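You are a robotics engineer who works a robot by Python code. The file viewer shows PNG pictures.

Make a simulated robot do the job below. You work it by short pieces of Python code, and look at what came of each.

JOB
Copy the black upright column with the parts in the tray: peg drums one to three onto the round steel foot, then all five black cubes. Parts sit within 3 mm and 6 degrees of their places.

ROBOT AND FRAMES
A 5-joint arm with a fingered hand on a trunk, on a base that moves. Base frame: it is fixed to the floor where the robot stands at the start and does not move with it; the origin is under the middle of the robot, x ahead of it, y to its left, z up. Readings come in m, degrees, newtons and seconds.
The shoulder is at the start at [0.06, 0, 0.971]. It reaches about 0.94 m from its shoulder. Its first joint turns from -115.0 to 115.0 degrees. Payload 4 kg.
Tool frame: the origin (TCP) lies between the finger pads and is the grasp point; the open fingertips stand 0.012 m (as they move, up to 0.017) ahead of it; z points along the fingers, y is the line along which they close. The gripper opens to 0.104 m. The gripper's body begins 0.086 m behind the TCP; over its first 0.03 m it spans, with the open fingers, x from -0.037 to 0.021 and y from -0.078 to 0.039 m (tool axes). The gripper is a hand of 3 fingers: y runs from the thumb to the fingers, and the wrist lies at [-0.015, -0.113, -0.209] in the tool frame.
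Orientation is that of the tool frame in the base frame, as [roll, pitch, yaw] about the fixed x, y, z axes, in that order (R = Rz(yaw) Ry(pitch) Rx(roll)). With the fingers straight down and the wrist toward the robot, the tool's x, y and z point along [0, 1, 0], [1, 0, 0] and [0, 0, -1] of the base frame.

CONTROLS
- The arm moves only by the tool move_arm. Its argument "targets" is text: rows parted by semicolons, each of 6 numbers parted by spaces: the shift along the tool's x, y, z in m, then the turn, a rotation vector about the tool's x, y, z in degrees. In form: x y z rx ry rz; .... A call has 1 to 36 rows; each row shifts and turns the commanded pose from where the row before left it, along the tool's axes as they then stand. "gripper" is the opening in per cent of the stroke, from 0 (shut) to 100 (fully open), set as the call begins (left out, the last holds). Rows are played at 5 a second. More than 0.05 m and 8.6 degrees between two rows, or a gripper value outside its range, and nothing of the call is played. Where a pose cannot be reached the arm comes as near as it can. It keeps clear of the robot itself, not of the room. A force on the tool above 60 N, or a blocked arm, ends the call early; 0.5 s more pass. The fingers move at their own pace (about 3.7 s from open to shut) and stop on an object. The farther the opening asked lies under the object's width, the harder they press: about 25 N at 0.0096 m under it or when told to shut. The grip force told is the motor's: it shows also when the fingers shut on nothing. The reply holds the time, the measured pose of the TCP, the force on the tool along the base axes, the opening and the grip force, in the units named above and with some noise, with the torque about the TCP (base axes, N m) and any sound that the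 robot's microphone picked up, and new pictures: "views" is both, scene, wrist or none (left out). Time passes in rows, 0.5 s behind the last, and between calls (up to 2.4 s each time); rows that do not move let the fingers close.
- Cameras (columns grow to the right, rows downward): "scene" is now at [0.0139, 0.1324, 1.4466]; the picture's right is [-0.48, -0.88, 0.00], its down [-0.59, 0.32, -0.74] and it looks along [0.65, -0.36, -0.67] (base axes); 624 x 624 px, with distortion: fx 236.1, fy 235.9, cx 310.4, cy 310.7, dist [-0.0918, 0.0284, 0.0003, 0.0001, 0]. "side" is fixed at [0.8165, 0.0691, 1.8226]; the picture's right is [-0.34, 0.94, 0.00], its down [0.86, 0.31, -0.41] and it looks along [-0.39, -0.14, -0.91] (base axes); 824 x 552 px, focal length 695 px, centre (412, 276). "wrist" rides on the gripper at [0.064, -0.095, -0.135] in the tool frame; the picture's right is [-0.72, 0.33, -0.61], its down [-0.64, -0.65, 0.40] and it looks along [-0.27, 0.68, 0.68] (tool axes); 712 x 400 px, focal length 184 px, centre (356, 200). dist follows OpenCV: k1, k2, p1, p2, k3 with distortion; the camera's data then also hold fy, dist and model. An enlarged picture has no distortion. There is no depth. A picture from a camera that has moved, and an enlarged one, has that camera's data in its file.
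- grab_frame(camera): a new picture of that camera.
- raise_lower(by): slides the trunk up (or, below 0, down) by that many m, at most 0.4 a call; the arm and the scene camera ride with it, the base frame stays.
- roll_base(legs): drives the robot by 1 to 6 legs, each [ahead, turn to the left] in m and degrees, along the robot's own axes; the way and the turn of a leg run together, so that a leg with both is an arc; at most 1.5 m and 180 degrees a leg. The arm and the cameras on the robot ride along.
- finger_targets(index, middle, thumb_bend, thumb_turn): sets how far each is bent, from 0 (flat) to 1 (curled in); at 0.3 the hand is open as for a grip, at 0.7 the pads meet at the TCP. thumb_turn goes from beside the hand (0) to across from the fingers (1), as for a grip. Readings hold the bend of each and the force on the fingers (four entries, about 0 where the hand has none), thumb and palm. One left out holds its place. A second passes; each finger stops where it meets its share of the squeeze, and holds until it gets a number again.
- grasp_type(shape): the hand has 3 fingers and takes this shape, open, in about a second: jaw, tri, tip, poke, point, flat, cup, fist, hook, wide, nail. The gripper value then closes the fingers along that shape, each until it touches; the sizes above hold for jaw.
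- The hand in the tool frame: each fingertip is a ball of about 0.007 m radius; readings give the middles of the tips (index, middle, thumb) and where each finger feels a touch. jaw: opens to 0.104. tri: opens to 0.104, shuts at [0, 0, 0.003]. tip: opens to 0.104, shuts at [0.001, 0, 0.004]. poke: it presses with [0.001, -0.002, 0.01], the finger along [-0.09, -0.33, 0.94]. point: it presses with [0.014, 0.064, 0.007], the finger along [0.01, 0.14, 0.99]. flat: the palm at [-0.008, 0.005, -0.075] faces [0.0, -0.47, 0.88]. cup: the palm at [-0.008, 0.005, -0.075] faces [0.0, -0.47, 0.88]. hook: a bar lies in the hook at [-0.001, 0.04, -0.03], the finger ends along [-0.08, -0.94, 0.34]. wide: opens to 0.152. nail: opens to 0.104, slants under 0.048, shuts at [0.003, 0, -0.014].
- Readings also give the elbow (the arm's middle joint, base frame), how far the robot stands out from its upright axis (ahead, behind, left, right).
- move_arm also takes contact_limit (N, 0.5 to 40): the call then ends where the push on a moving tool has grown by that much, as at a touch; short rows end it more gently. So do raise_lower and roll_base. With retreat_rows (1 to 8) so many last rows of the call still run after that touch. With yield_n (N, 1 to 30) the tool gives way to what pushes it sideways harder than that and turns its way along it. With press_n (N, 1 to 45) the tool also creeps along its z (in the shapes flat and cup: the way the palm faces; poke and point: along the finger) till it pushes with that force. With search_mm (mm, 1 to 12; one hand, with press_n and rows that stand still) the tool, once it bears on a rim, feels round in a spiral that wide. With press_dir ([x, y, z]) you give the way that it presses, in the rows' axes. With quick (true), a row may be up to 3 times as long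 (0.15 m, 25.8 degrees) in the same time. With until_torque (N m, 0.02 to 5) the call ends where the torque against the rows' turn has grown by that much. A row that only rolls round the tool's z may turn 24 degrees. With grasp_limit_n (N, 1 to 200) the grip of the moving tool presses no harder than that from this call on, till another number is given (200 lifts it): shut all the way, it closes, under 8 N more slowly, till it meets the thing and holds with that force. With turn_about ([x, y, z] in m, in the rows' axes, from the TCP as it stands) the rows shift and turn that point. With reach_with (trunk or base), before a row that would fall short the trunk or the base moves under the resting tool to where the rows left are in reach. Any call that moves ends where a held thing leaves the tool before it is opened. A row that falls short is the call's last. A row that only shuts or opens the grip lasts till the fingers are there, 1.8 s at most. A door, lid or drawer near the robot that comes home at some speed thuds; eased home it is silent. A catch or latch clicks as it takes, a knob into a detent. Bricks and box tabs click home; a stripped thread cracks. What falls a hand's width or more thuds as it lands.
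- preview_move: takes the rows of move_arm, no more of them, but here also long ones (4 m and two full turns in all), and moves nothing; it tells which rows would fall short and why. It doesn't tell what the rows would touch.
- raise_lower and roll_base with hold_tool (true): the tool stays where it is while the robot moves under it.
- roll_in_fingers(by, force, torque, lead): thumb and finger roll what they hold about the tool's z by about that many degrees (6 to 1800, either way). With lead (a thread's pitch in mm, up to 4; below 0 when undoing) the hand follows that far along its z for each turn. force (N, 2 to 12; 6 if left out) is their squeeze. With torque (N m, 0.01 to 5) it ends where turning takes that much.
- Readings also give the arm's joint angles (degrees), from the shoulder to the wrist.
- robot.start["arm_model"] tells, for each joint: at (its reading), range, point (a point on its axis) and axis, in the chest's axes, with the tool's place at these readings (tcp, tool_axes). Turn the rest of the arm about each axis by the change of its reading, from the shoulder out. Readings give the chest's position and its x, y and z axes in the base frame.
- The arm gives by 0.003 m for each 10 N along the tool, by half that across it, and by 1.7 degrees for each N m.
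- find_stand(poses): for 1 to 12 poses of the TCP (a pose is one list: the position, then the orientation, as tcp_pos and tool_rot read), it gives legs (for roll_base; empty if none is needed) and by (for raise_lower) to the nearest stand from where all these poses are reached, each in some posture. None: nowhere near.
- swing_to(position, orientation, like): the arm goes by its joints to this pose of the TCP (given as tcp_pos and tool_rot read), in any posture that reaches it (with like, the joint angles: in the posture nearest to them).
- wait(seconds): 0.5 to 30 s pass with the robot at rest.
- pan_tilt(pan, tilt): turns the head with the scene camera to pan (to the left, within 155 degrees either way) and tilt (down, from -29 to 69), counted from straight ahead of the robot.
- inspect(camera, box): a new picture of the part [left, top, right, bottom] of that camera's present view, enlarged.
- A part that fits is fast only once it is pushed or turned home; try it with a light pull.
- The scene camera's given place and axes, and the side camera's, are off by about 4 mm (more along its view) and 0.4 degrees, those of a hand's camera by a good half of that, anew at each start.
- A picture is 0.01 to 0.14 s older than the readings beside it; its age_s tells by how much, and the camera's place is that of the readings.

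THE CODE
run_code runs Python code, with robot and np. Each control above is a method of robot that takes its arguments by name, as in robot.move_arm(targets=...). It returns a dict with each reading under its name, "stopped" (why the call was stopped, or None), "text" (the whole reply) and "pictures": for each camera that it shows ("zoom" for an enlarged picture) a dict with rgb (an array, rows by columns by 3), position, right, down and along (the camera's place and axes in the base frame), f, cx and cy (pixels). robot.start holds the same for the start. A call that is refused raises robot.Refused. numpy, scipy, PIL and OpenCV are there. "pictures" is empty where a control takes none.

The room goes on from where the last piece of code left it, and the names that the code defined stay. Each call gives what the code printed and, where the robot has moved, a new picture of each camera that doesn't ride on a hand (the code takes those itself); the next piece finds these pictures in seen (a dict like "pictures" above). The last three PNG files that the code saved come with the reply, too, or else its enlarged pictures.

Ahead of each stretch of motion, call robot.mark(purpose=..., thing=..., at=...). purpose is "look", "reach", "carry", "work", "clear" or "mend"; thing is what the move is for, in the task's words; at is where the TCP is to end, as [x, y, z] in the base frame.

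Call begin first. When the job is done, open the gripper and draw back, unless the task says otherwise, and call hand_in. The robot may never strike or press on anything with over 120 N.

Request:
begin()

```text
The code runs in /workdir/runs/start0.
t: 0.0
tcp_pos: [0.5632, 0.3679, 1.0177]
tool_rot: [179.9, -0.1, 124.5]
ft_force: [0.1, 0.7, -0.5]
wrist_torque: [0.02, 0.03, -0.01]
opening: 0.1035
finger_force: 0.0
shape: jaw
bend: [0.3, 0.3, 0.3, 0.97]
finger forces: [0.0, 0.0, 0.0, 0.0, 0.0, 0.0]
fingertips: [[0.0058, 0.0581, 0.0032], [-0.0114, 0.0588, 0.0043], [-0.0004, -0.0589, 0.0023]]
joint angles: [-34.7, 20.9, 0.0, 82.5, 0.0, 39.6, 0.3]
elbow: [0.1921, 0.0892, 1.2752]
trunk travel left (down, up): [-0.484, 0.506]
robot x, y, heading: [-0.0005, 0.0034, -0.2]
stands out: [0.638, 0.286, 0.417, 0.326]
chest position: [-0.0001, 0.0003, 0.9714]
chest axes: [[1.0, 0.0, 0.0], [0.0, 1.0, -0.0002], [0.0, 0.0002, 1.0]]
head pan, tilt: [-28.9, 42.3]
at 0 s; pictures: scene, side
```

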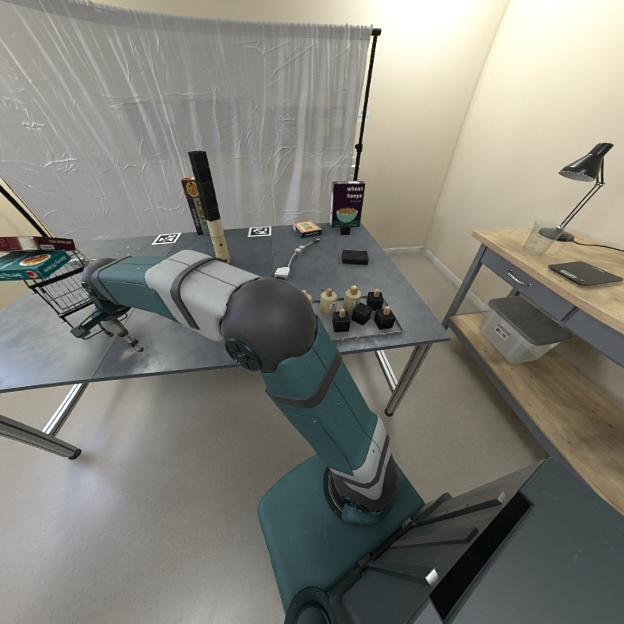

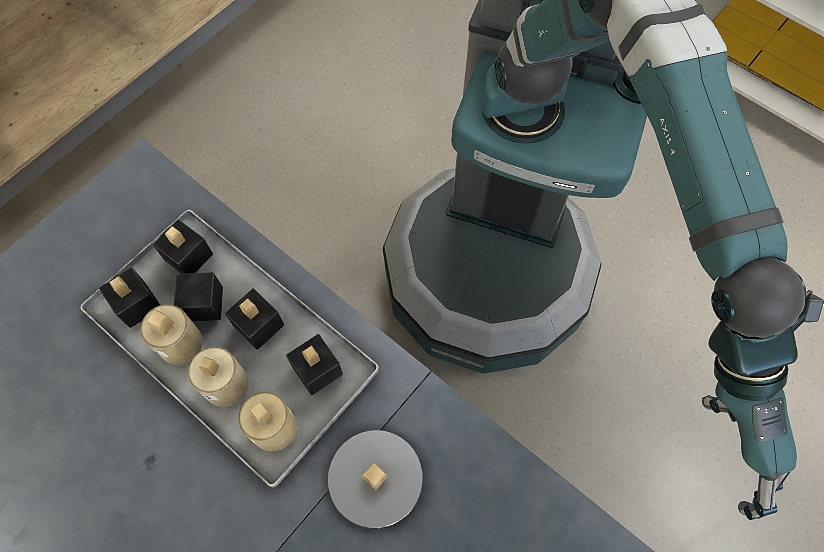

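```python
print(robot.start.keys())
print(robot.start['arm_model'])
for k,v in robot.start['pictures'].items():
    print(k,{a:b for a,b in v.items() if a!='rgb'})
from PIL import Image
def save(p,n): Image.fromarray(p['rgb']).save(n)
r=robot.inspect(camera='side',box=[70,195,290,415]); z1=r['pictures']['zoom']; save(z1,'a.png'); print(r['text'])
print({a:b for a,b in z1.items() if a!='rgb'}, z1['rgb'].shape)
r=robot.inspect(camera='side',box=[220,320,440,540]); z2=r['pictures']['zoom']; save(z2,'b.png')
r=robot.inspect(camera='scene',box=[150,140,280,270]); z3=r['pictures']['zoom']; save(z3,'c.png')
```

```text
dict_keys(['stopped', 'text', 't', 'tcp_pos', 'tool_rot', 'ft_force', 'wrist_torque', 'opening', 'finger_force', 'shape', 'bend', 'finger forces', 'fingertips', 'joint angles', 'elbow', 'trunk travel left (down, up)', 'robot x, y, heading', 'stands out', 'chest position', 'chest axes', 'head pan, tilt', 'pictures', 'arm_model'])
{'at': [-34.72, 20.94, 0.0, 82.5, 0.0, 39.56, 0.28], 'range': [[-112.0, 112.0], [-18.0, 155.0], [0.0, 0.0], [2.0, 147.0], [0.0, 0.0], [-115.0, 115.0], [-172.0, 172.0]], 'point': [[0.06, -0.0001, -0.0999], [0.06, -0.0002, 0.0001], [0.0899, 0.0205, 0.0952], [0.1884, 0.0887, 0.3037], [0.2862, 0.1565, 0.3137], [0.479, 0.2901, 0.2576], [0.5136, 0.3141, 0.2017]], 'axis': [[0.0, 0.0002, -1.0], [-0.5695, 0.822, 0.0001], [0.0, 0.0, 0.0], [-0.5695, 0.822, 0.0001], [0.0, 0.0, 0.0], [-0.5695, 0.822, 0.0001], [0.4947, 0.3429, -0.7986]], 'slides': [False, False, False, False, False, False, False], 'tcp': [0.5636, 0.3674, 0.0485], 'tool_axes': [[-0.5663, 0.8242, 0.003], [0.8242, 0.5663, 0.0001], [-0.0016, 0.0026, -1.0]]}
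scene {'position': array([0.0139, 0.1324, 1.4466]), 'right': array([-4.827e-01, -8.758e-01,  2.000e-04]), 'down': array([-0.589 ,  0.3245, -0.7402]), 'along': array([ 0.6482, -0.3574, -0.6724]), 'f': 236.1, 'cx': 310.4, 'cy': 310.7, 'fy': 235.9, 'dist': array([-0.0918,  0.0284,  0.0003,  0.0001,  0.    ]), 'model': 'radial', 'age_s': 0.025}
wrist {'position': array([0.449 , 0.3677, 1.156 ]), 'right': array([ 0.6771, -0.4106,  0.6108]), 'down': array([-0.1762, -0.8962, -0.407 ]), 'along': array([ 0.7145,  0.1679, -0.6792]), 'f': 184.5, 'cx': 356.0, 'cy': 200.0, 'age_s': 0.038}
side {'position': array([0.8165, 0.0691, 1.8226]), 'right': array([-0.3364,  0.9417,  0.    ]), 'down': array([ 0.8593,  0.307 , -0.4091]), 'along': array([-0.3852, -0.1376, -0.9125]), 'f': 695.3, 'cx': 412.0, 'cy': 276.0, 'age_s': 0.096}
2.51 times; it has an f, cx and cy of its own
{'position': array([0.8165, 0.0691, 1.8226]), 'right': array([-0.3364,  0.9417,  0.    ]), 'down': array([ 0.8593,  0.307 , -0.4091]), 'along': array([-0.3852, -0.1376, -0.9125]), 'f': 1744.6, 'cx': 994.1, 'cy': 203.2, 'age_s': 0.096} (552, 824, 3)
at 0 s; pictures: a.png, b.png, c.png
```

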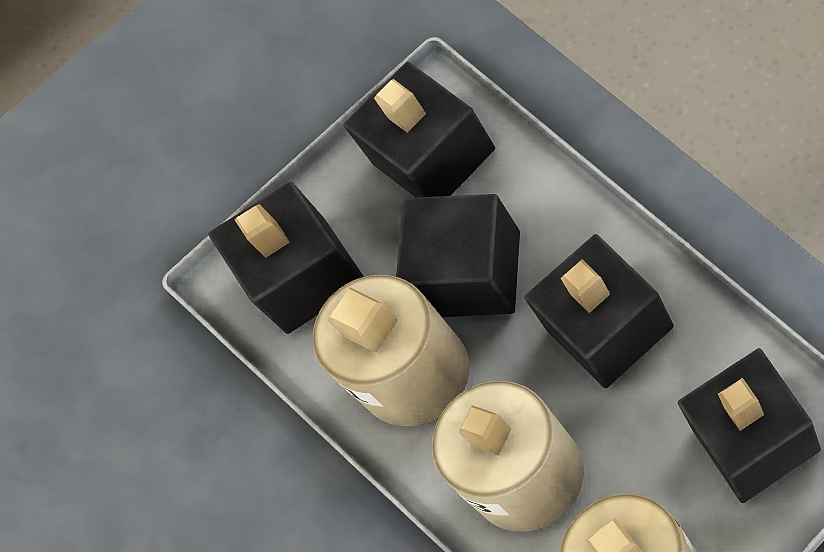

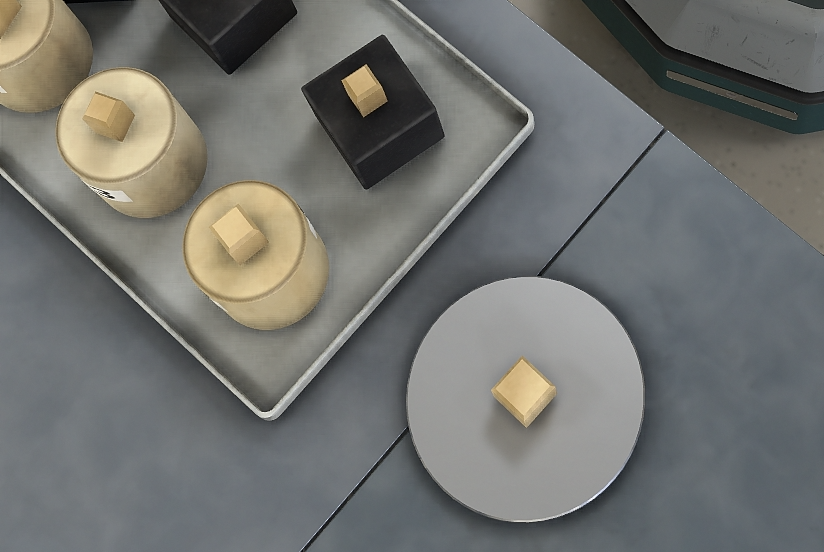

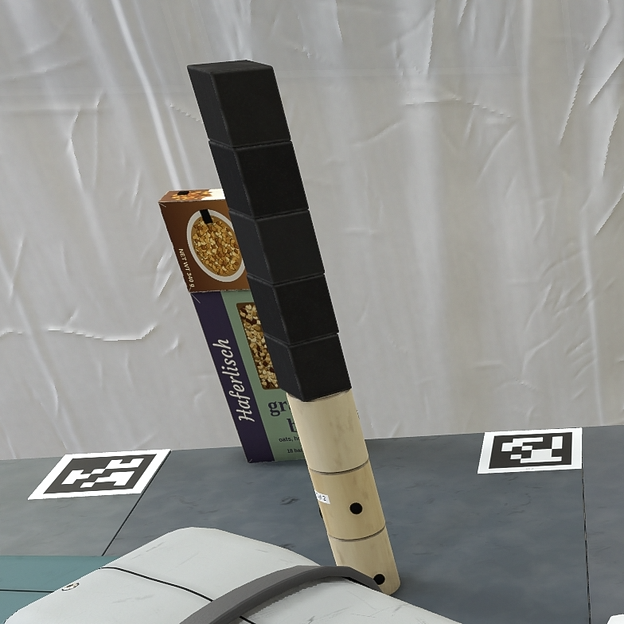

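```python
def zoom(cam,box,n):
    r=robot.inspect(camera=cam,box=box); z=r['pictures']['zoom']; save(z,n); return z
zm1=zoom('scene',[190,210,250,270],'a.png')
zm2=zoom('scene',[295,265,405,345],'b.png')
zm3=zoom('scene',[165,145,245,225],'c.png')
for z in (zm1,zm2,zm3): print({a:b for a,b in z.items() if a!='rgb'}, z['rgb'].shape)
```

```text
{'position': array([0.0139, 0.1324, 1.4466]), 'right': array([-4.827e-01, -8.758e-01,  2.000e-04]), 'down': array([-0.589 ,  0.3245, -0.7402]), 'along': array([ 0.6482, -0.3574, -0.6724]), 'f': 2293.5, 'cx': 1216.1, 'cy': 1020.6, 'age_s': 0.025} (624, 624, 3)
{'position': array([0.0139, 0.1324, 1.4466]), 'right': array([-4.827e-01, -8.758e-01,  2.000e-04]), 'down': array([-0.589 ,  0.3245, -0.7402]), 'along': array([ 0.6482, -0.3574, -0.6724]), 'f': 1317.7, 'cx': 86.2, 'cy': 344.7, 'age_s': 0.025} (624, 624, 3)
{'position': array([0.0139, 0.1324, 1.4466]), 'right': array([-4.827e-01, -8.758e-01,  2.000e-04]), 'down': array([-0.589 ,  0.3245, -0.7402]), 'along': array([ 0.6482, -0.3574, -0.6724]), 'f': 1640.8, 'cx': 1083.5, 'cy': 1231.7, 'age_s': 0.025} (624, 624, 3)
at 0 s; pictures: a.png, b.png, c.png
```

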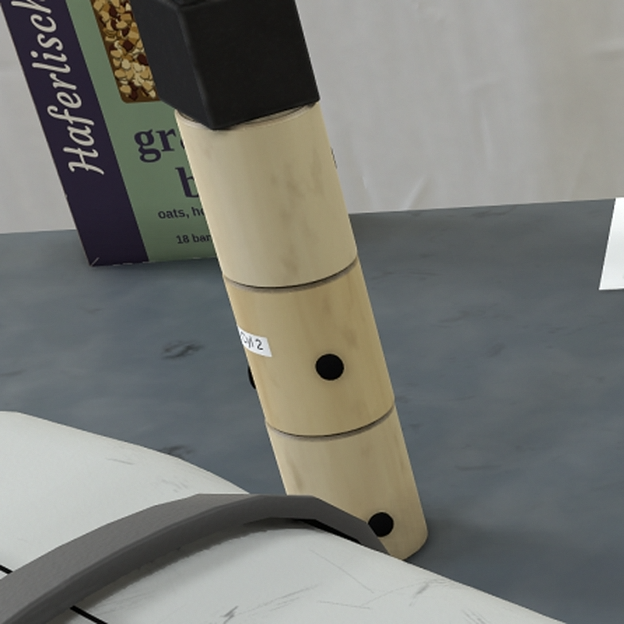

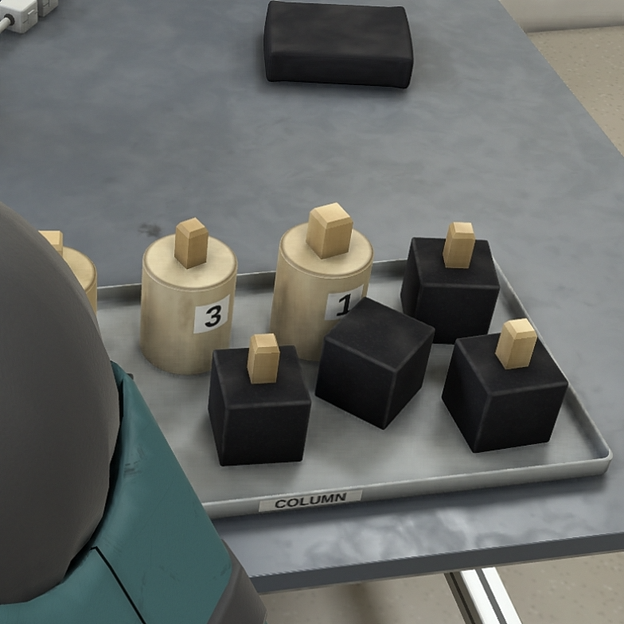

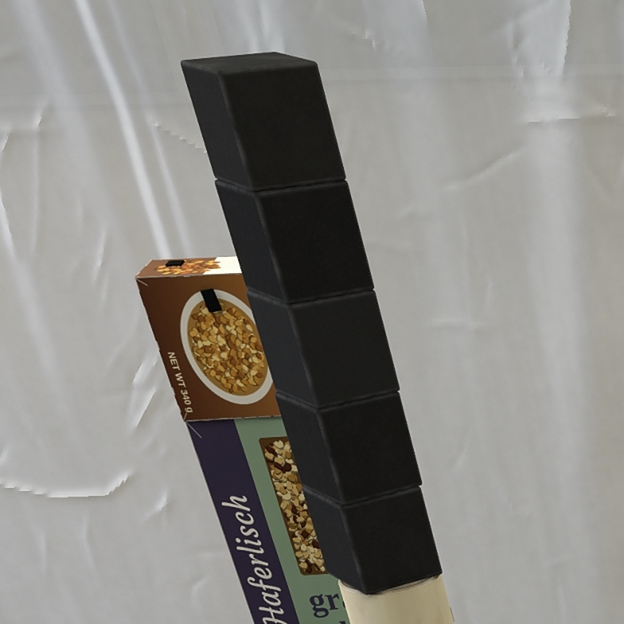

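```python
def zs(c,n,w=137,h=92): return zoom('side',[c[0]-w/2,c[1]-h/2,c[0]+w/2,c[1]+h/2],n)
Z={}
Z['foot']=zs((375,479),'a.png',160,108)
Z['d2']=zs((267,421),'b.png')
Z['d3']=zs((217,377),'c.png')
for k,z in Z.items(): print(k,z['f'],z['cx'],z['cy'])
```

```text
foot 3553.8 601.1 -761.6
d2 4171.8 1282.0 -594.0
d3 4171.8 1582.0 -330.0
at 0 s; pictures: a.png, b.png, c.png
```

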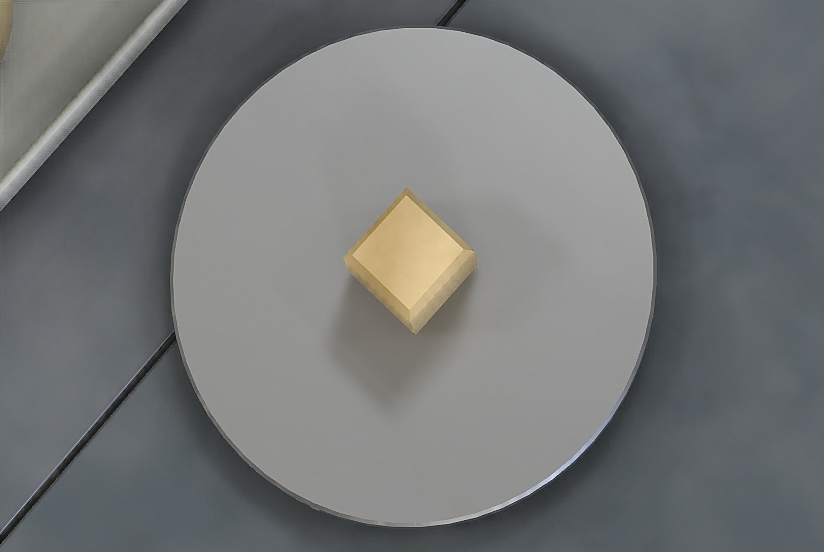

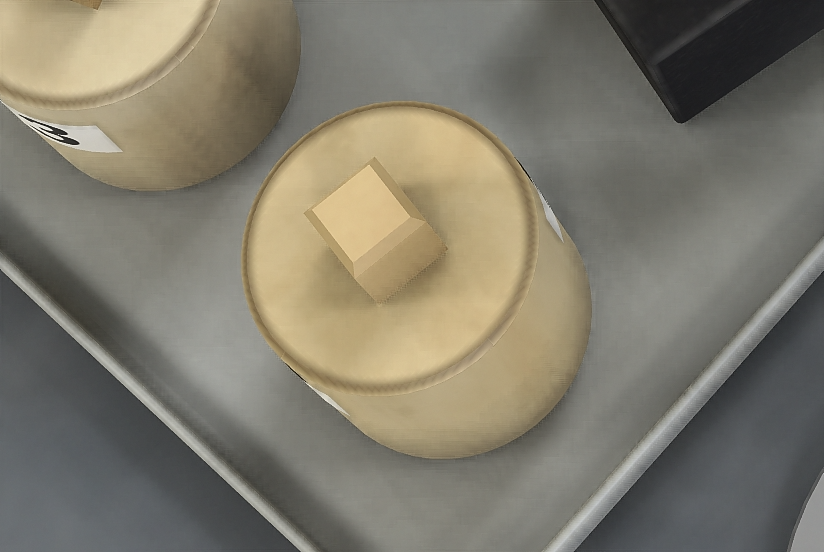

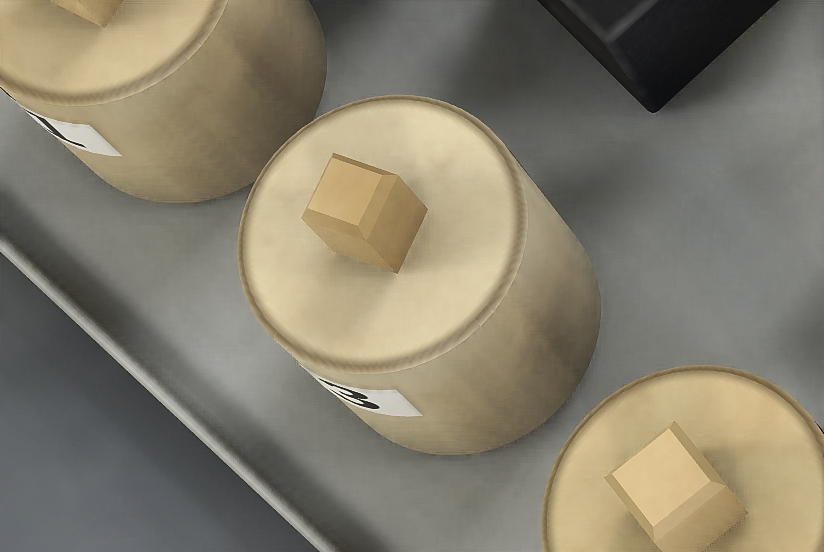

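```python
Z['d1']=zs((171,335),'a.png')
Z['cA']=zs((314,364),'b.png')
Z['cB']=zs((254,318),'c.png')
for k,z in Z.items(): print(k,z['f'],z['cx'],z['cy'])
```

```text
foot 3553.8 601.1 -761.6
d2 4171.8 1282.0 -594.0
d3 4171.8 1582.0 -330.0
d1 4171.8 1858.0 -78.0
cA 4171.8 1000.0 -252.0
cB 4171.8 1360.0 24.0
at 0 s; pictures: a.png, b.png, c.png
```

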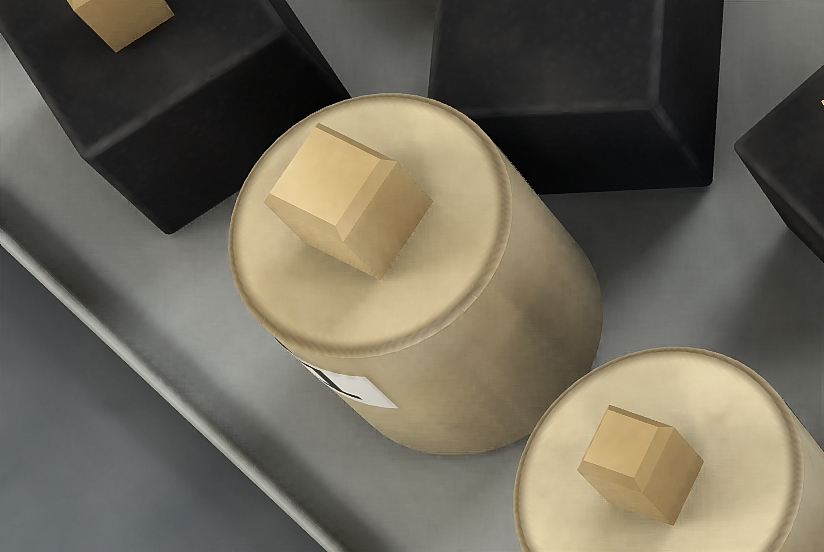

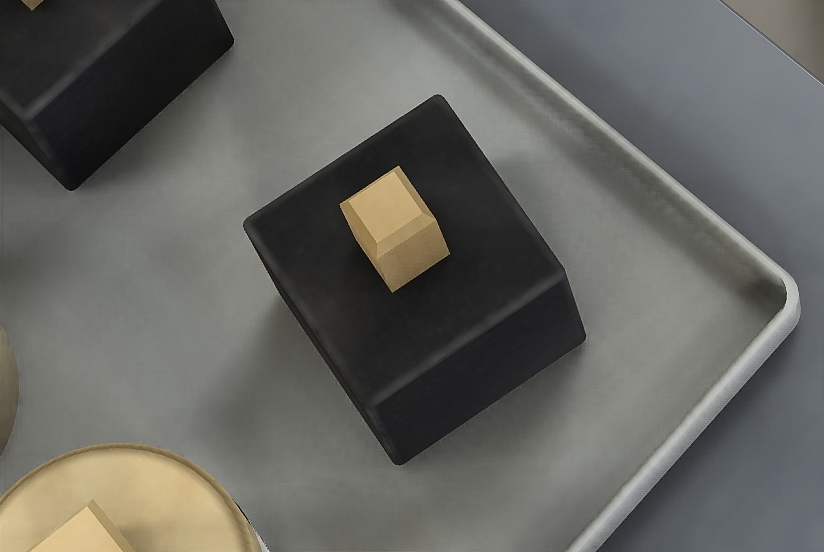

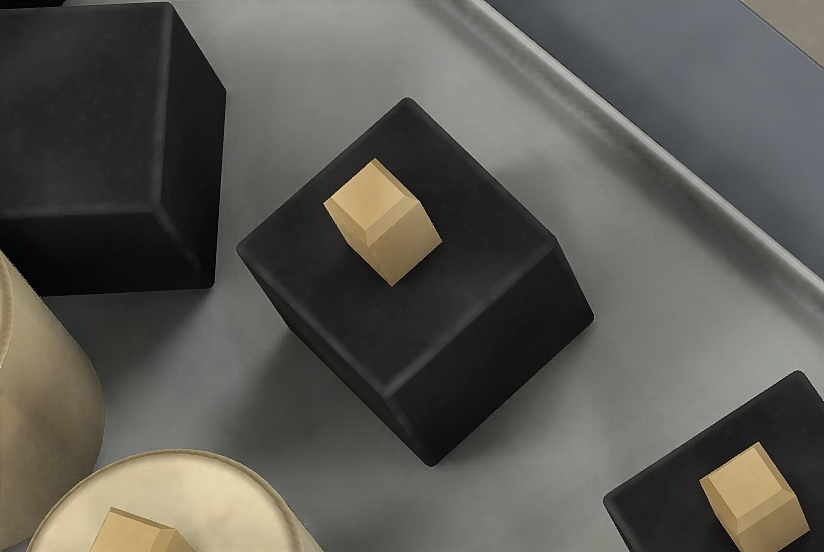

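```python
Z['cT']=zs((198,296),'a.png')
Z['cC']=zs((183,246),'b.png')
Z['cD']=zs((129,297),'c.png')
for k,z in Z.items(): print(k,z['f'],z['cx'],z['cy'])
```

```text
foot 3553.8 601.1 -761.6
d2 4171.8 1282.0 -594.0
d3 4171.8 1582.0 -330.0
d1 4171.8 1858.0 -78.0
cA 4171.8 1000.0 -252.0
cB 4171.8 1360.0 24.0
cT 4171.8 1696.0 156.0
cC 4171.8 1786.0 456.0
cD 4171.8 2110.0 150.0
at 0 s; pictures: a.png, b.png, c.png
```

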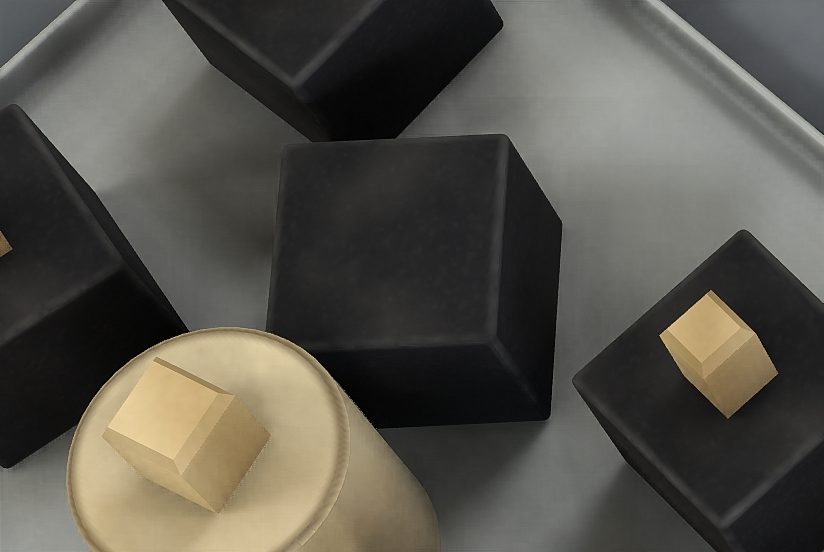

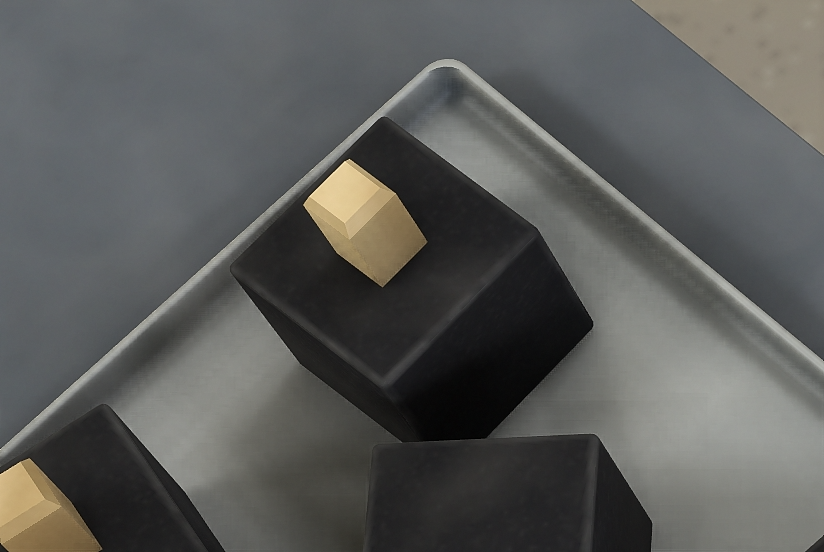

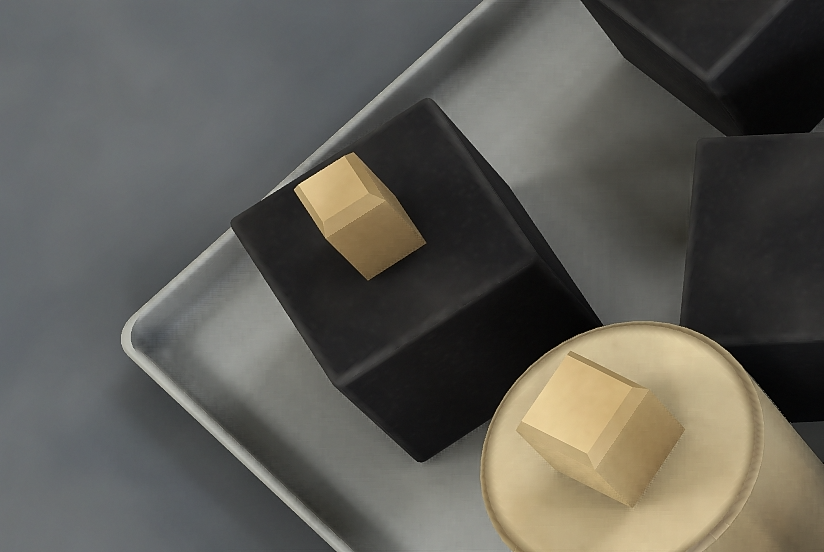

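```python
S={}
S['a']=zoom('scene',[315,283,367,335],'a.png')
S['b']=zoom('scene',[348,281,400,333],'b.png')
S['w']=robot.grab_frame(camera='wrist')['pictures']['wrist']; save(S['w'],'c.png')
for k,z in S.items(): print(k,z['f'],z['cx'],z['cy'])
```

```text
a 2811.2 -54.6 332.4
b 2770.1 -442.8 356.0
w 184.5 356.0 200.0
at 0 s; pictures: a.png, b.png, c.png
```

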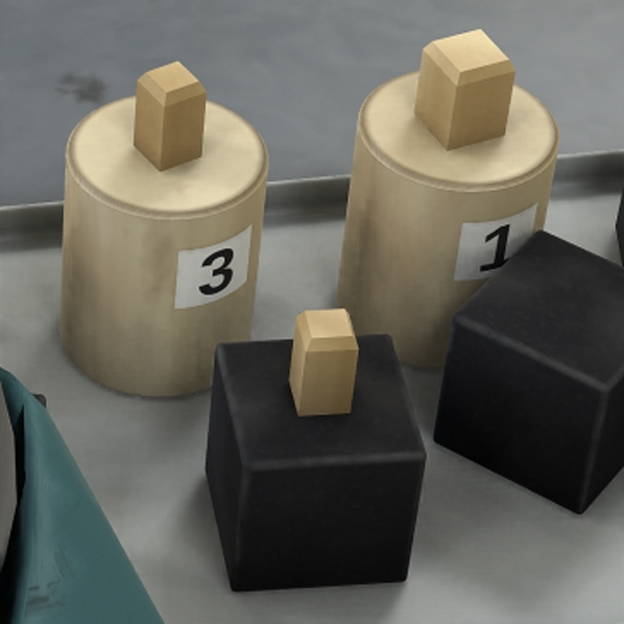

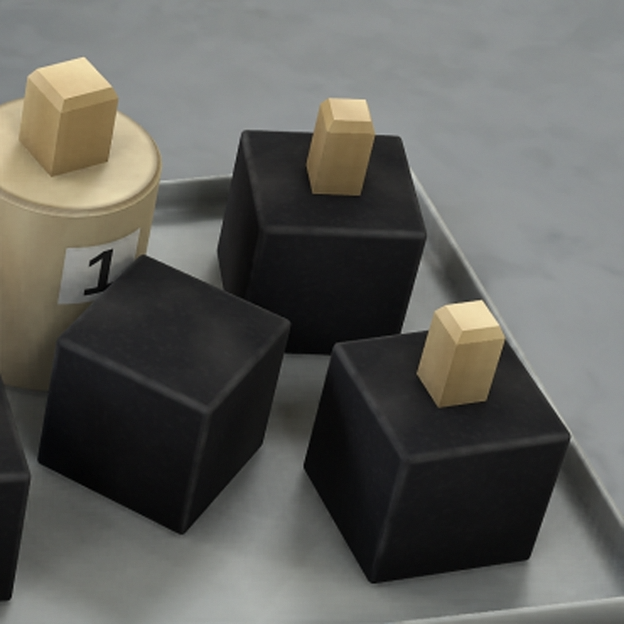

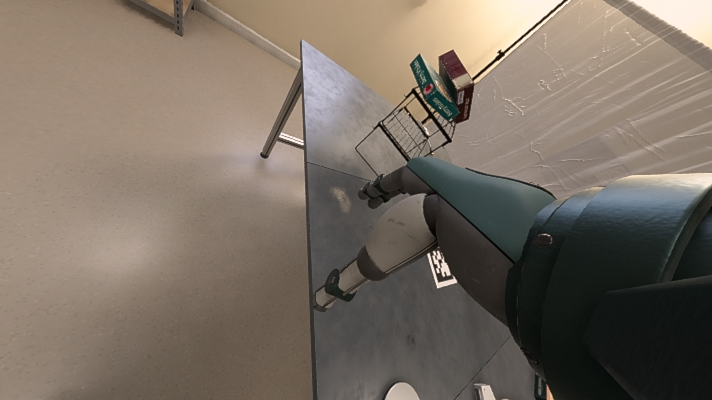

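```python
import cv2
from scipy.spatial.transform import Rotation as Rot
from scipy.optimize import least_squares
np.set_printoptions(precision=4,suppress=True,linewidth=150)
def ray(p,uv):
    d=p['along']+p['right']*(uv[0]-p['cx'])/p['f']+p['down']*(uv[1]-p['cy'])/p['f']
    return np.array(p['position']),d/np.linalg.norm(d)
def proj(p,X):
    X=np.atleast_2d(X)-p['position']; z=X@p['along']
    return np.c_[p['cx']+p['f']*(X@p['right'])/z,p['cy']+p['f']*(X@p['down'])/z]
def onz(p,uv,z):
    o,d=ray(p,uv); return o+d*(z-o[2])/d[2]
def tri(*obs):
    A=np.zeros((3,3));b=np.zeros(3);rs=[ray(*o) for o in obs]
    for o,d in rs:
        M=np.eye(3)-np.outer(d,d);A+=M;b+=M@o
    X=np.linalg.solve(A,b)
    return X,[round(float(np.linalg.norm(np.cross(X-o,d))),4) for o,d in rs]
print('d3 pegtop',tri((Z['d3'],(345,192)),(S['a'],(170,78))))
print('d1 pegtop',tri((Z['d1'],(327,179)),(S['a'],(469,50))))
print('cB pegtop',tri((Z['cB'],(370,198)),(S['a'],(326,324))))
print('cC pegtop',tri((Z['cC'],(346,191)),(S['b'],(470,317))))
print('cD pegtop',tri((Z['cD'],(334,188)),(S['b'],(347,110))))
print('cT top',tri((Z['cT'],(391,240)),(S['b'],(175,328))))
print('cB bottom corner',tri((Z['cB'],(594,319)),(S['a'],(232,591))))
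print('cC bottom corner',tri((Z['cC'],(594,325)),(S['b'],(372,583))))
print('cT bottom corner',tri((Z['cT'],(550,420)),(S['b'],(38,462))))
```

```text
d3 pegtop (array([ 0.6418, -0.3019,  0.8735]), [0.0016, 0.0016])
d1 pegtop (array([ 0.6057, -0.3993,  0.8737]), [0.0014, 0.0014])
cB pegtop (array([ 0.5349, -0.2941,  0.8496]), [0.0013, 0.0013])
cC pegtop (array([ 0.4626, -0.4573,  0.8499]), [0.0024, 0.0024])
cD pegtop (array([ 0.5688, -0.4973,  0.8491]), [0.0025, 0.0025])
cT top (array([ 0.5305, -0.3944,  0.8183]), [0.0011, 0.0011])
cB bottom corner (array([ 0.52  , -0.2561,  0.7587]), [0.0011, 0.0011])
cC bottom corner (array([ 0.4435, -0.4215,  0.759 ]), [0.0015, 0.0015])
cT bottom corner (array([ 0.5464, -0.3573,  0.7581]), [0.0011, 0.0011])
at 0 s; pictures: none, as the robot has not moved
```

```python
from scipy.ndimage import map_coordinates, gaussian_filter
def Rz(a): a=np.radians(a); return np.array([[np.cos(a),-np.sin(a),0],[np.sin(a),np.cos(a),0],[0,0,1]])
def sq(p,pts,z):
    P=np.array([onz(p,u,z) for u in pts]); e=np.roll(P,-1,0)-P
    return P.mean(0),np.linalg.norm(e,axis=1),(np.degrees(np.arctan2(e[:,1],e[:,0]))+45)%90-45
print('foot',sq(Z['foot'],[(407,187),(474,251),(410,320),(343,259)],0.795))
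print('foot top',sq(Z['foot'],[(407,196),(463,249),(409,309),(353,256)],0.80))
print('d2',sq(Z['d2'],[(374,157),(424,220),(354,277),(304,213)],0.868))
print('d3',sq(Z['d3'],[(333,153),(397,176),(367,241),(302,217)],0.868))
print('d1',sq(Z['d1'],[(318,124),(396,161),(342,241),(264,203)],0.868))
print('cA',sq(Z['cA'],[(441,92),(566,270),(369,404),(242,222)],0.818))
print('cB',sq(Z['cB'],[(408,95),(557,238),(385,394),(235,248)],0.818))
print('cC',sq(Z['cC'],[(385,115),(538,229),(383,388),(228,268)],0.818))
print('cD',sq(Z['cD'],[(430,96),(539,257),(336,388),(229,223)],0.818))
print('cT',sq(Z['cT'],[(283,143),(508,133),(494,341),(265,349)],0.818))
print('foot rim',[onz(Z['foot'],u,0.77) for u in [(171,280),(657,270),(412,26),(412,524)]])
sd=robot.start['pictures']['side']
print('table edge',[onz(sd,u,0.755) for u in [(143,139),(430,372),(649,552),(0,255)]])
print('tray',[onz(sd,u,0.775) for u in [(189,209),(379,367),(274,488),(80,307)]])
print('model base',onz(zm1,(362,530),0.755))
```

```text
foot (array([ 0.6953, -0.0316,  0.795 ]), array([0.0261, 0.0257, 0.0253, 0.0264]), array([-22.825 , -23.5653, -21.0804, -21.8764]))
foot top (array([ 0.6955, -0.0314,  0.8   ]), array([0.0216, 0.0219, 0.0214, 0.022 ]), array([-22.5382, -22.6448, -22.1912, -22.2684]))
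d2 (array([ 0.6777, -0.2053,  0.868 ]), array([0.0195, 0.0199, 0.0196, 0.0199]), array([-29.2626, -28.9467, -29.2976, -29.1746]))
d3 (array([ 0.6409, -0.3042,  0.868 ]), array([0.0169, 0.0168, 0.0171, 0.0167]), array([-0.0385,  1.5079, -0.3776,  0.7557]))
d1 (array([ 0.6044, -0.4025,  0.868 ]), array([0.0227, 0.0231, 0.0227, 0.0229]), array([-5.6323, -6.3708, -5.9553, -6.2721]))
cA (array([ 0.5713, -0.1769,  0.818 ]), array([0.0579, 0.0583, 0.0583, 0.0592]), array([-34.6133, -34.2981, -33.7098, -34.6802]))
cB (array([ 0.5342, -0.2956,  0.818 ]), array([0.0582, 0.0585, 0.0581, 0.059 ]), array([-23.9061, -23.8866, -23.3942, -23.7604]))
cC (array([ 0.4621, -0.4594,  0.818 ]), array([0.058 , 0.0592, 0.0587, 0.059 ]), array([-17.5472, -17.0438, -17.7485, -17.7442]))
cD (array([ 0.5684, -0.4986,  0.818 ]), array([0.0587, 0.0592, 0.0586, 0.0593]), array([-32.4246, -32.2603, -32.3569, -32.1475]))
cT (array([ 0.5303, -0.3965,  0.818 ]), array([0.0592, 0.0592, 0.059 , 0.0585]), array([22.4694, 22.8211, 21.8174, 23.0329]))
foot rim [array([ 0.7221, -0.0957,  0.77  ]), array([0.6725, 0.0347, 0.77  ]), array([ 0.6309, -0.0565,  0.77  ]), array([ 0.7605, -0.007 ,  0.77  ])]
table edge [array([ 0.2719, -0.6527,  0.755 ]), array([ 0.5132, -0.0089,  0.755 ]), array([0.6588, 0.3723, 0.755 ]), array([ 0.5653, -0.7669,  0.755 ])]
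tray [array([ 0.3844, -0.4939,  0.775 ]), array([ 0.5381, -0.085 ,  0.775 ]), array([ 0.7595, -0.1641,  0.775 ]), array([ 0.6069, -0.5765,  0.775 ])]
model base [ 1.2971 -0.003   0.755 ]
at 0 s; pictures: none, as the robot has not moved
```

```python
sc=robot.start['pictures']['scene']
def undist(p,uv):
    K=np.array([[p['f'],0,p['cx']],[0,p['fy'],p['cy']],[0,0,1]])
    q=cv2.undistortPointsIter(np.array([[uv]],float),K,p['dist'],None,None,(3,100,1e-9))[0,0]
    return (p['cx']+q[0]*p['f'],p['cy']+q[1]*p['f'])
RT=Rz(-22.4)
def tb(X): return RT.T@np.array(X)
for n,uv,z in [('leg R',(390,414),0),('leg L',(76,456),0),('bench leg',(445,333),0),('table corner R',(449,339),0.755),('table far R',(364,227),0.755),('bench top corner',(472,232),0.85),('bench top near',(623,325),0.85),('bench shelf',(452,318),0.2),('bench shelf near',(623,495),0.2),('mast',(310,612),0.87)]:
    X=onz(sc,undist(sc,uv),z); print(n,X,tb(X))
for n,uv,z in [('mast',(632,85),0.87),('shoulder ring',(527,113),0.87),('platform FR',(455,150),0.85),('platform FL',(625,193),0.85),('base front',(470,370),0.1),('base right',(385,250),0.2),('base left',(601,265),0.2),('shelf',(728,85),0.05),('shelf2',(823,140),0.05),('bench',(0,210),0.2),('bench',(255,0),0.2)]:
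    X=onz(sd,uv,z); print(n,X,tb(X))
P=[onz(zm3,u,1.30) for u in [(181,61),(278,52),(317,62),(219,73)]]; print(P)
zoom('side',[380,0,824,380],'a.png')
zoom('scene',[0,300,624,624],'b.png')
```

```text
leg R [ 0.3251 -0.6084  0.    ] [ 0.5324 -0.4386  0.    ]
leg L [0.9757 1.1229 0.    ] [0.4742 1.41   0.    ]
bench leg [ 0.6118 -1.5001  0.    ] [ 1.1373 -1.1538  0.    ]
table corner R [ 0.2702 -0.6351  0.755 ] [ 0.4918 -0.4843  0.755 ]
table far R [ 1.2921 -1.0217  0.755 ] [ 1.584  -0.4522  0.755 ]
bench top corner [ 0.7476 -1.4569  0.85  ] [ 1.2464 -1.0621  0.85  ]
bench top near [-0.0492 -1.1787  0.85  ] [ 0.4036 -1.1085  0.85  ]
bench shelf [ 0.6064 -1.4604  0.2   ] [ 1.1172 -1.1191  0.2   ]
bench shelf near [-0.4775 -1.143   0.2   ] [-0.0059 -1.2387  0.2   ]
mast [-0.0408  0.1633  0.87  ] [-0.1     0.1354  0.87  ]
mast [-0.0499  0.1596  0.87  ] [-0.1069  0.1286  0.87  ]
shoulder ring [0.0672 0.0063 0.87  ] [0.0598 0.0315 0.87  ]
platform FR [ 0.1648 -0.0875  0.85  ] [ 0.1857 -0.0181  0.85  ]
platform FL [0.1511 0.1977 0.85  ] [0.0644 0.2404 0.85  ]
base front [0.2877 0.0379 0.1   ] [0.2516 0.1447 0.1   ]
base right [ 0.0854 -0.2666  0.2   ] [ 0.1805 -0.214   0.2   ]
base left [-0.0615  0.2724  0.2   ] [-0.1606  0.2284  0.2   ]
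shelf [-0.8985  0.5256  0.05  ] [-1.031   0.1435  0.05  ]
shelf2 [-0.785   0.8335  0.05  ] [-1.0434  0.4715  0.05  ]
bench [ 0.3198 -1.2769  0.2   ] [ 0.7823 -1.0587  0.2   ]
bench [-0.5903 -0.9521  0.2   ] [-0.1829 -1.1052  0.2   ]
[array([1.3683, 0.0235, 1.3   ]), array([ 1.3812, -0.0356,  1.3   ]), array([ 1.3234, -0.0494,  1.3   ]), array([1.3043, 0.0099, 1.3   ])]
at 0 s; pictures: a.png, b.png
```

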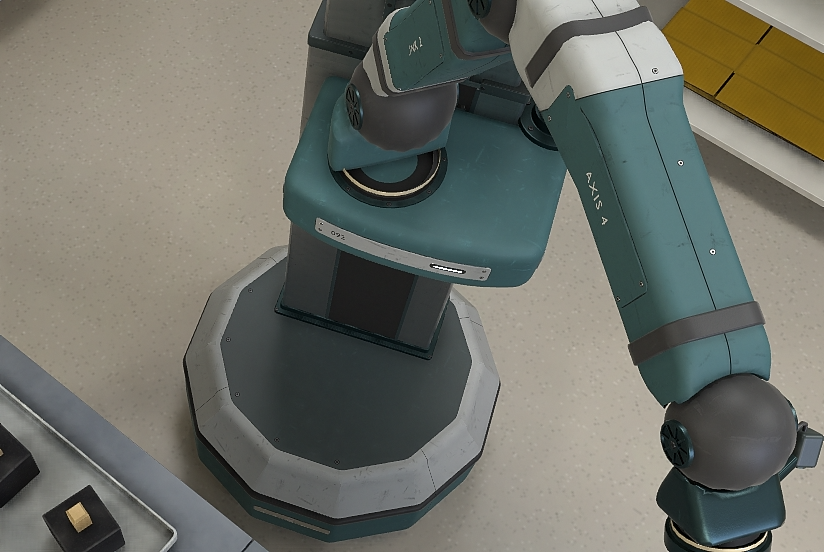

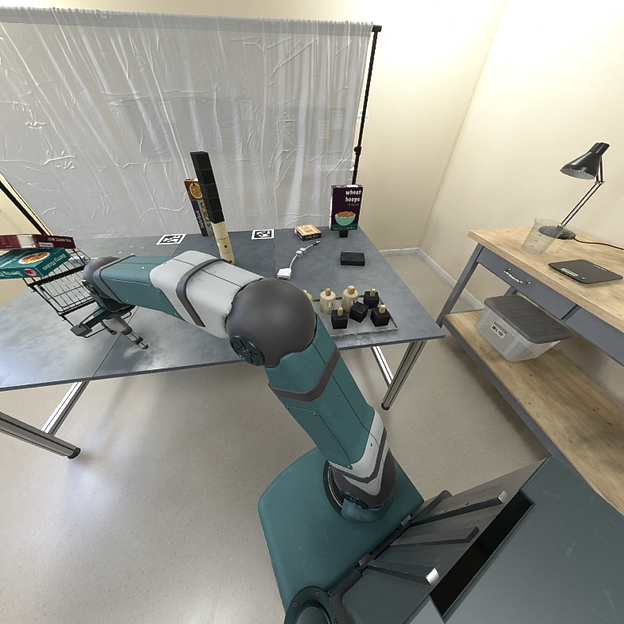

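```python
# dims: a(half body),H,rr,w(half peg),h,c,ch ; origin = centre of top face
def mk(kind,x,y,z,yaw,dims,peg=True): return dict(kind=kind,T=np.array([x,y,z],float),R=Rz(yaw),d=np.array(dims,float),peg=peg)
def yaw_of(o): return np.degrees(np.arctan2(o['R'][1,0],o['R'][0,0]))
def tilt_of(o): return np.degrees(o['R'][:2,2])
E=np.eye(7)
def samples(o,campos,step=0.002):
    c=o['R'].T@(campos-o['T']); d=o['d']; out=[]
    def add_line(A0,A1,hint,rounded,tag,m=0.12):
        L=np.linalg.norm((A1-A0)@d); n=max(2,int(L/step))
        for s in np.linspace(m,1-m,n):
            out.append((A0*(1-s)+A1*s,(A1-A0)@d/L,hint,E[2]*rounded,tag))
    sg=[(1,1),(-1,1),(-1,-1),(1,-1)]
    if o['peg']:
        B=[np.array([sx*E[3],sy*E[3],0*E[0]]) for sx,sy in sg]
        Sh=[np.array([sx*E[3],sy*E[3],E[4]-E[6]]) for sx,sy in sg]
        Tp=[np.array([sx*(E[3]-E[5]),sy*(E[3]-E[5]),E[4]]) for sx,sy in sg]
        def front(n,p): v=c-p; return n@v/np.linalg.norm(v)/np.linalg.norm(n)
        fs=[];fc=[]
        for i in range(4):
            j=(i+1)%4; n=np.r_[(np.array(sg[i])+sg[j])/2,0]
            fs.append(front(n,B[i]@d)); fc.append(front(n*d[6]+[0,0,d[5]],Sh[i]@d))
        ft=front(np.array([0,0,1.]),Tp[0]@d)
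        def ok(f1,f2): return max(f1,f2)>0.15 and not(0<min(f1,f2)<0.15)
        for i in range(4):
            j=(i+1)%4; k=(i-1)%4; z=np.array([0,0,1.])
            if fs[i]>0.12: add_line(B[i],B[j],z,0,'pb')
            if ok(fs[i],fc[i]): add_line(Sh[i],Sh[j],z,0,'ps')
            if ok(ft,fc[i]): add_line(Tp[i],Tp[j],z,0,'pt')
            if ok(fs[i],fs[k]): add_line(B[i],Sh[i],z,0,'pv')
    a=E[0]-E[2]; zt=-E[2]; zb=-E[1]+E[2]
    if o['kind']=='cube':
        T=[np.array([sx*a,sy*a,zt]) for sx,sy in sg]; Bo=[np.array([sx*a,sy*a,zb]) for sx,sy in sg]
        ns=[np.r_[(np.array(sg[i])+sg[(i+1)%4])/2,0] for i in range(4)]
        f=[ns[i]@(c-T[i]@d)>d[2] for i in range(4)]; ft=c[2]>0; fb=c[2]<-d[1]
        for i in range(4):
            j=(i+1)%4;k=(i-1)%4
            if f[i]!=ft: add_line(T[i],T[j],ns[i]+[0,0,1],1,'top',0.08)
            if f[i]!=fb: add_line(Bo[i],Bo[j],ns[i]+[0,0,-1],1,'bot',0.08)
            if f[i]!=f[k]: add_line(T[i],Bo[i],ns[i]+ns[k],1,'side',0.08)
    else:
        n=int(2*np.pi*d[0]/step)
        for t in np.arange(n)*2*np.pi/n:
            r=np.array([np.cos(t),np.sin(t),0]); tg=np.array([-r[1],r[0],0])
            fs=r@c>d[0]
            if fs!=(c[2]>0): out.append((np.array([r[0]*a,r[1]*a,zt]),tg,r+[0,0,1],E[2],'top'))
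            if fs!=(c[2]<-d[1]): out.append((np.array([r[0]*a,r[1]*a,zb]),tg,r+[0,0,-1],E[2],'bot'))
        if np.hypot(*c[:2])>d[0]*1.5 and d[1]>0.03:
            l=np.array([-c[1],c[0],0]); 
            for s in (1,-1):
                for q in np.linspace(0.08,0.92,int(d[1]/step/1.5)):
                    out.append((np.array([0*a,0*a,-E[1]*q]),np.array([0,0,1.]),s*l,E[0],'side'))
    return [np.array([s[i] for s in out]) for i in range(5)]
def wpts(o,sm,campos):
    A,t,h,b,_=sm; P=(A@o['d'])@o['R'].T+o['T']; t=t@o['R'].T; h=h@o['R'].T
    n=np.cross(t,P-campos); n/=np.linalg.norm(n,axis=1)[:,None]; n*=np.sign((n*h).sum(1)+1e-12)[:,None]
    r=(b@o['d'])[:,None]
    v=campos-P; v=v-t*(v*t).sum(1)[:,None]; L=np.linalg.norm(v,axis=1)[:,None]; s=np.clip(r/L,0,.99)
    return P+r*(n*np.sqrt(1-s*s)+v/L*s),t
def inside(o,P,m):
    q=(P-o['T'])@o['R']; d=o['d']; mx=np.abs(q[...,:2]).max(-1)
    r=mx if o['kind']=='cube' else np.hypot(q[...,0],q[...,1])
    body=(r<d[0]+m)&(q[...,2]<m)&(q[...,2]>-d[1]-m)
    peg=(mx<d[3]+m)&(q[...,2]>0)&(q[...,2]<d[4]+m)&o['peg']
    return body,peg
def find_edges(pic,o,objs,rng,thr=6,mask=None,tags=None,step=0.002):
    cp=np.array(pic['position']); sm=samples(o,cp,step); P,t=wpts(o,sm,cp)
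    v=cp-P; L=np.linalg.norm(v,axis=1); v/=L[:,None]
    Q=P[:,None]+v[:,None]*np.arange(0.001,min(0.7,L.min()),0.0015)[None,:,None]; vis=np.ones(len(P),bool)
    for q in objs:
        b,pg=inside(q,Q,0.0015)
        if q is o: vis&=~(pg.any(1)&~np.char.startswith(sm[4],'p'))
        else: vis&=~((b|pg)[:,4:].any(1))
    if tags is not None: vis&=np.isin(sm[4],tags)
    uv=proj(pic,P); tt=proj(pic,P+1e-4*t)-uv; tl=np.linalg.norm(tt,axis=1); tt/=tl[:,None]; nn=np.c_[-tt[:,1],tt[:,0]]
    H,W=pic['rgb'].shape[:2]; vis&=(uv[:,0]>rng+2)&(uv[:,0]<W-rng-3)&(uv[:,1]>rng+2)&(uv[:,1]<H-rng-3)&((P-cp)@pic['along']>0.02)
    if mask is not None: vis&=mask(P,uv)
    if 'g' not in pic: pic['g']=gaussian_filter(np.sqrt(pic['rgb'].astype(float)/255)*255,(1,1,0))
    s=np.arange(-rng-1,rng+1.01,0.5); prof=0
    for k in (-2,-1,0,1,2):
        X=uv[:,None]+nn[:,None]*s[None,:,None]+k*tt[:,None]-0.5
        prof=prof+np.stack([map_coordinates(pic['g'][...,c],[X[...,1],X[...,0]],order=1,mode='nearest') for c in range(3)],-1)/5
    g=np.linalg.norm(prof[:,4:]-prof[:,:-4],axis=-1); s2=s[2:-2]
    gw=g*np.exp(-0.5*(s2/rng)**2); i=gw.argmax(1); ii=np.clip(i,1,len(s2)-2); ar=np.arange(len(i))
    g0,g1,g2=g[ar,ii-1],g[ar,ii],g[ar,ii+1]; off=s2[ii]+0.5*np.clip(0.5*(g0-g2)/np.minimum(g0-2*g1+g2,-1e-6),-1,1)
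    vis&=(i==ii)&(g1>thr)
    return [a[vis] for a in sm],(uv+nn*off[:,None])[vis],nn[vis]
def adj(pic,dp,dr):
    q=dict(pic); R=Rot.from_rotvec(dr).as_matrix(); q['position']=np.array(pic['position'])+dp
    for k in('right','down','along'): q[k]=R@pic[k]
    return q
def eres(pic,o,e):
    if len(e[1])==0: return np.zeros(0)
    P,_=wpts(o,e[0],np.array(pic['position'])); return ((proj(pic,P)-e[1])*e[2]).sum(1)
def overlay(pic,objs,n,es=None):
    im=pic['rgb'].copy(); cp=np.array(pic['position'])
    for o in objs:
        P,_=wpts(o,samples(o,cp),cp)
        for u in proj(pic,P[(P-cp)@pic['along']>0.02]):
            if np.abs(u).max()<5000: cv2.circle(im,(int(u[0]),int(u[1])),1,(255,0,0),-1)
    for e in es or []:
        for u in e[1]: cv2.circle(im,(int(u[0]),int(u[1])),1,(0,255,0),-1)
    if n: Image.fromarray(im).save(n)
    return im
cd=[.03,.06,.002,.0085,.03,.002,.004]
O={'d1':mk('drum',.6044,-.4025,.842,-6.05,[.035,.084,.002,.0115,.03,.002,.004]),
'd2':mk('drum',.6777,-.2053,.842,-29.2,[.035,.084,.002,.010,.03,.002,.004]),
'd3':mk('drum',.6409,-.3042,.842,0.45,[.035,.084,.002,.0085,.03,.002,.004]),
'cA':mk('cube',.5713,-.1769,.818,-34.3,cd),'cB':mk('cube',.5342,-.2956,.818,-23.7,cd),'cC':mk('cube',.4621,-.4594,.818,-17.5,cd),
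'cD':mk('cube',.5684,-.4986,.818,-32.3,cd),'cT':mk('cube',.5303,-.3965,.818,22.5,cd,False)}
names=list(O)
def unpack(x):
    zf,ca,cH,crr,da,dH,drr,w1,w2,w3,wc,h,c,ch=x[:14]; ob={}
    for i,n in enumerate(names):
        px,py,yw=x[14+3*i:17+3*i]
        if n[0]=='d': ob[n]=mk('drum',px,py,zf+dH,yw,[da,dH,drr,{'d1':w1,'d2':w2,'d3':w3}[n],h,c,ch])
        else: ob[n]=mk('cube',px,py,zf+cH,yw,[ca,cH,crr,wc,h,c,ch],n!='cT')
    return ob,x[38:44],x[44:50]
x=np.r_[.758,.03,.06,.002,.035,.084,.002,.0115,.01,.0085,.0085,.03,.002,.004,np.ravel([[*O[n]['T'][:2],yaw_of(O[n])] for n in names]),np.zeros(12)]
x[44:47]=[-0.002,-0.0025,0]
views=[(Z[n],0,n) for n in names]+[(S['a'],1,n) for n in('d3','d1','cB')]+[(S['b'],1,n) for n in('cT','cC','cD')]+[(zm2,1,n) for n in('d3',)]
def camadj(p,k,c0,c1): c=(c0,c1)[k]; return adj(p,c[:3],c[3:])
for p,_,_ in views: p['g']=gaussian_filter(np.sqrt(p['rgb'].astype(float)/255)*255,(1,1,0))
for rng in (8,6,4,3,3):
    ob,c0,c1=unpack(x)
    es=[find_edges(camadj(p,k,c0,c1),ob[n],list(ob.values()),rng) for p,k,n in views]
    def f(x):
        ob,c0,c1=unpack(x); sig=np.r_[[.004]*3,[.007]*3]
        return np.concatenate([eres(camadj(p,k,c0,c1),ob[n],e) for (p,k,n),e in zip(views,es)]+[c0/sig*1.5,c1/sig*1.5,(x[[3,6]]-.002)/.001])
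    r=least_squares(f,x,loss='soft_l1',f_scale=0.7,x_scale='jac'); x=r.x; print(rng,len(r.fun),np.median(np.abs(r.fun)))
O,c0,c1=unpack(x); print(x[:14]*1000,c0,c1); x_first=x.copy()
for n in names: print(n,O[n]['T'],round(yaw_of(O[n]),2))
overlay(camadj(Z['d1'],0,c0,c1),O.values(),'a.png'); overlay(camadj(S['a'],1,c0,c1),O.values(),'b.png');overlay(camadj(S['b'],1,c0,c1),O.values(),'c.png');
```

```text
8 3123 0.19032310791296086
6 3141 0.190827916286902
4 3143 0.17205515784174166
3 3171 0.16447143103992665
3 3172 0.163615793975933
[760.0808  29.697   60.2219   2.1804  34.924   85.3784   3.1069  11.5096   9.9466   8.4975   8.5456  32.0591   2.0013   4.0436] [ 0.0007 -0.0006 -0.0033 -0.0008 -0.0017  0.0005] [-0.0007  0.0006  0.0033 -0.0019 -0.003   0.0009]
d1 [ 0.6087 -0.3996  0.8455] -6.35
d2 [ 0.6817 -0.2039  0.8455] -29.57
d3 [ 0.645  -0.3022  0.8455] 0.77
cA [ 0.5755 -0.1774  0.8203] -34.6
cB [ 0.5385 -0.2954  0.8203] -23.95
cC [ 0.4665 -0.4585  0.8203] -17.47
cD [ 0.5722 -0.4979  0.8203] -32.45
cT [ 0.5346 -0.3959  0.8203] 22.8
at 0 s; pictures: a.png, b.png, c.png
```

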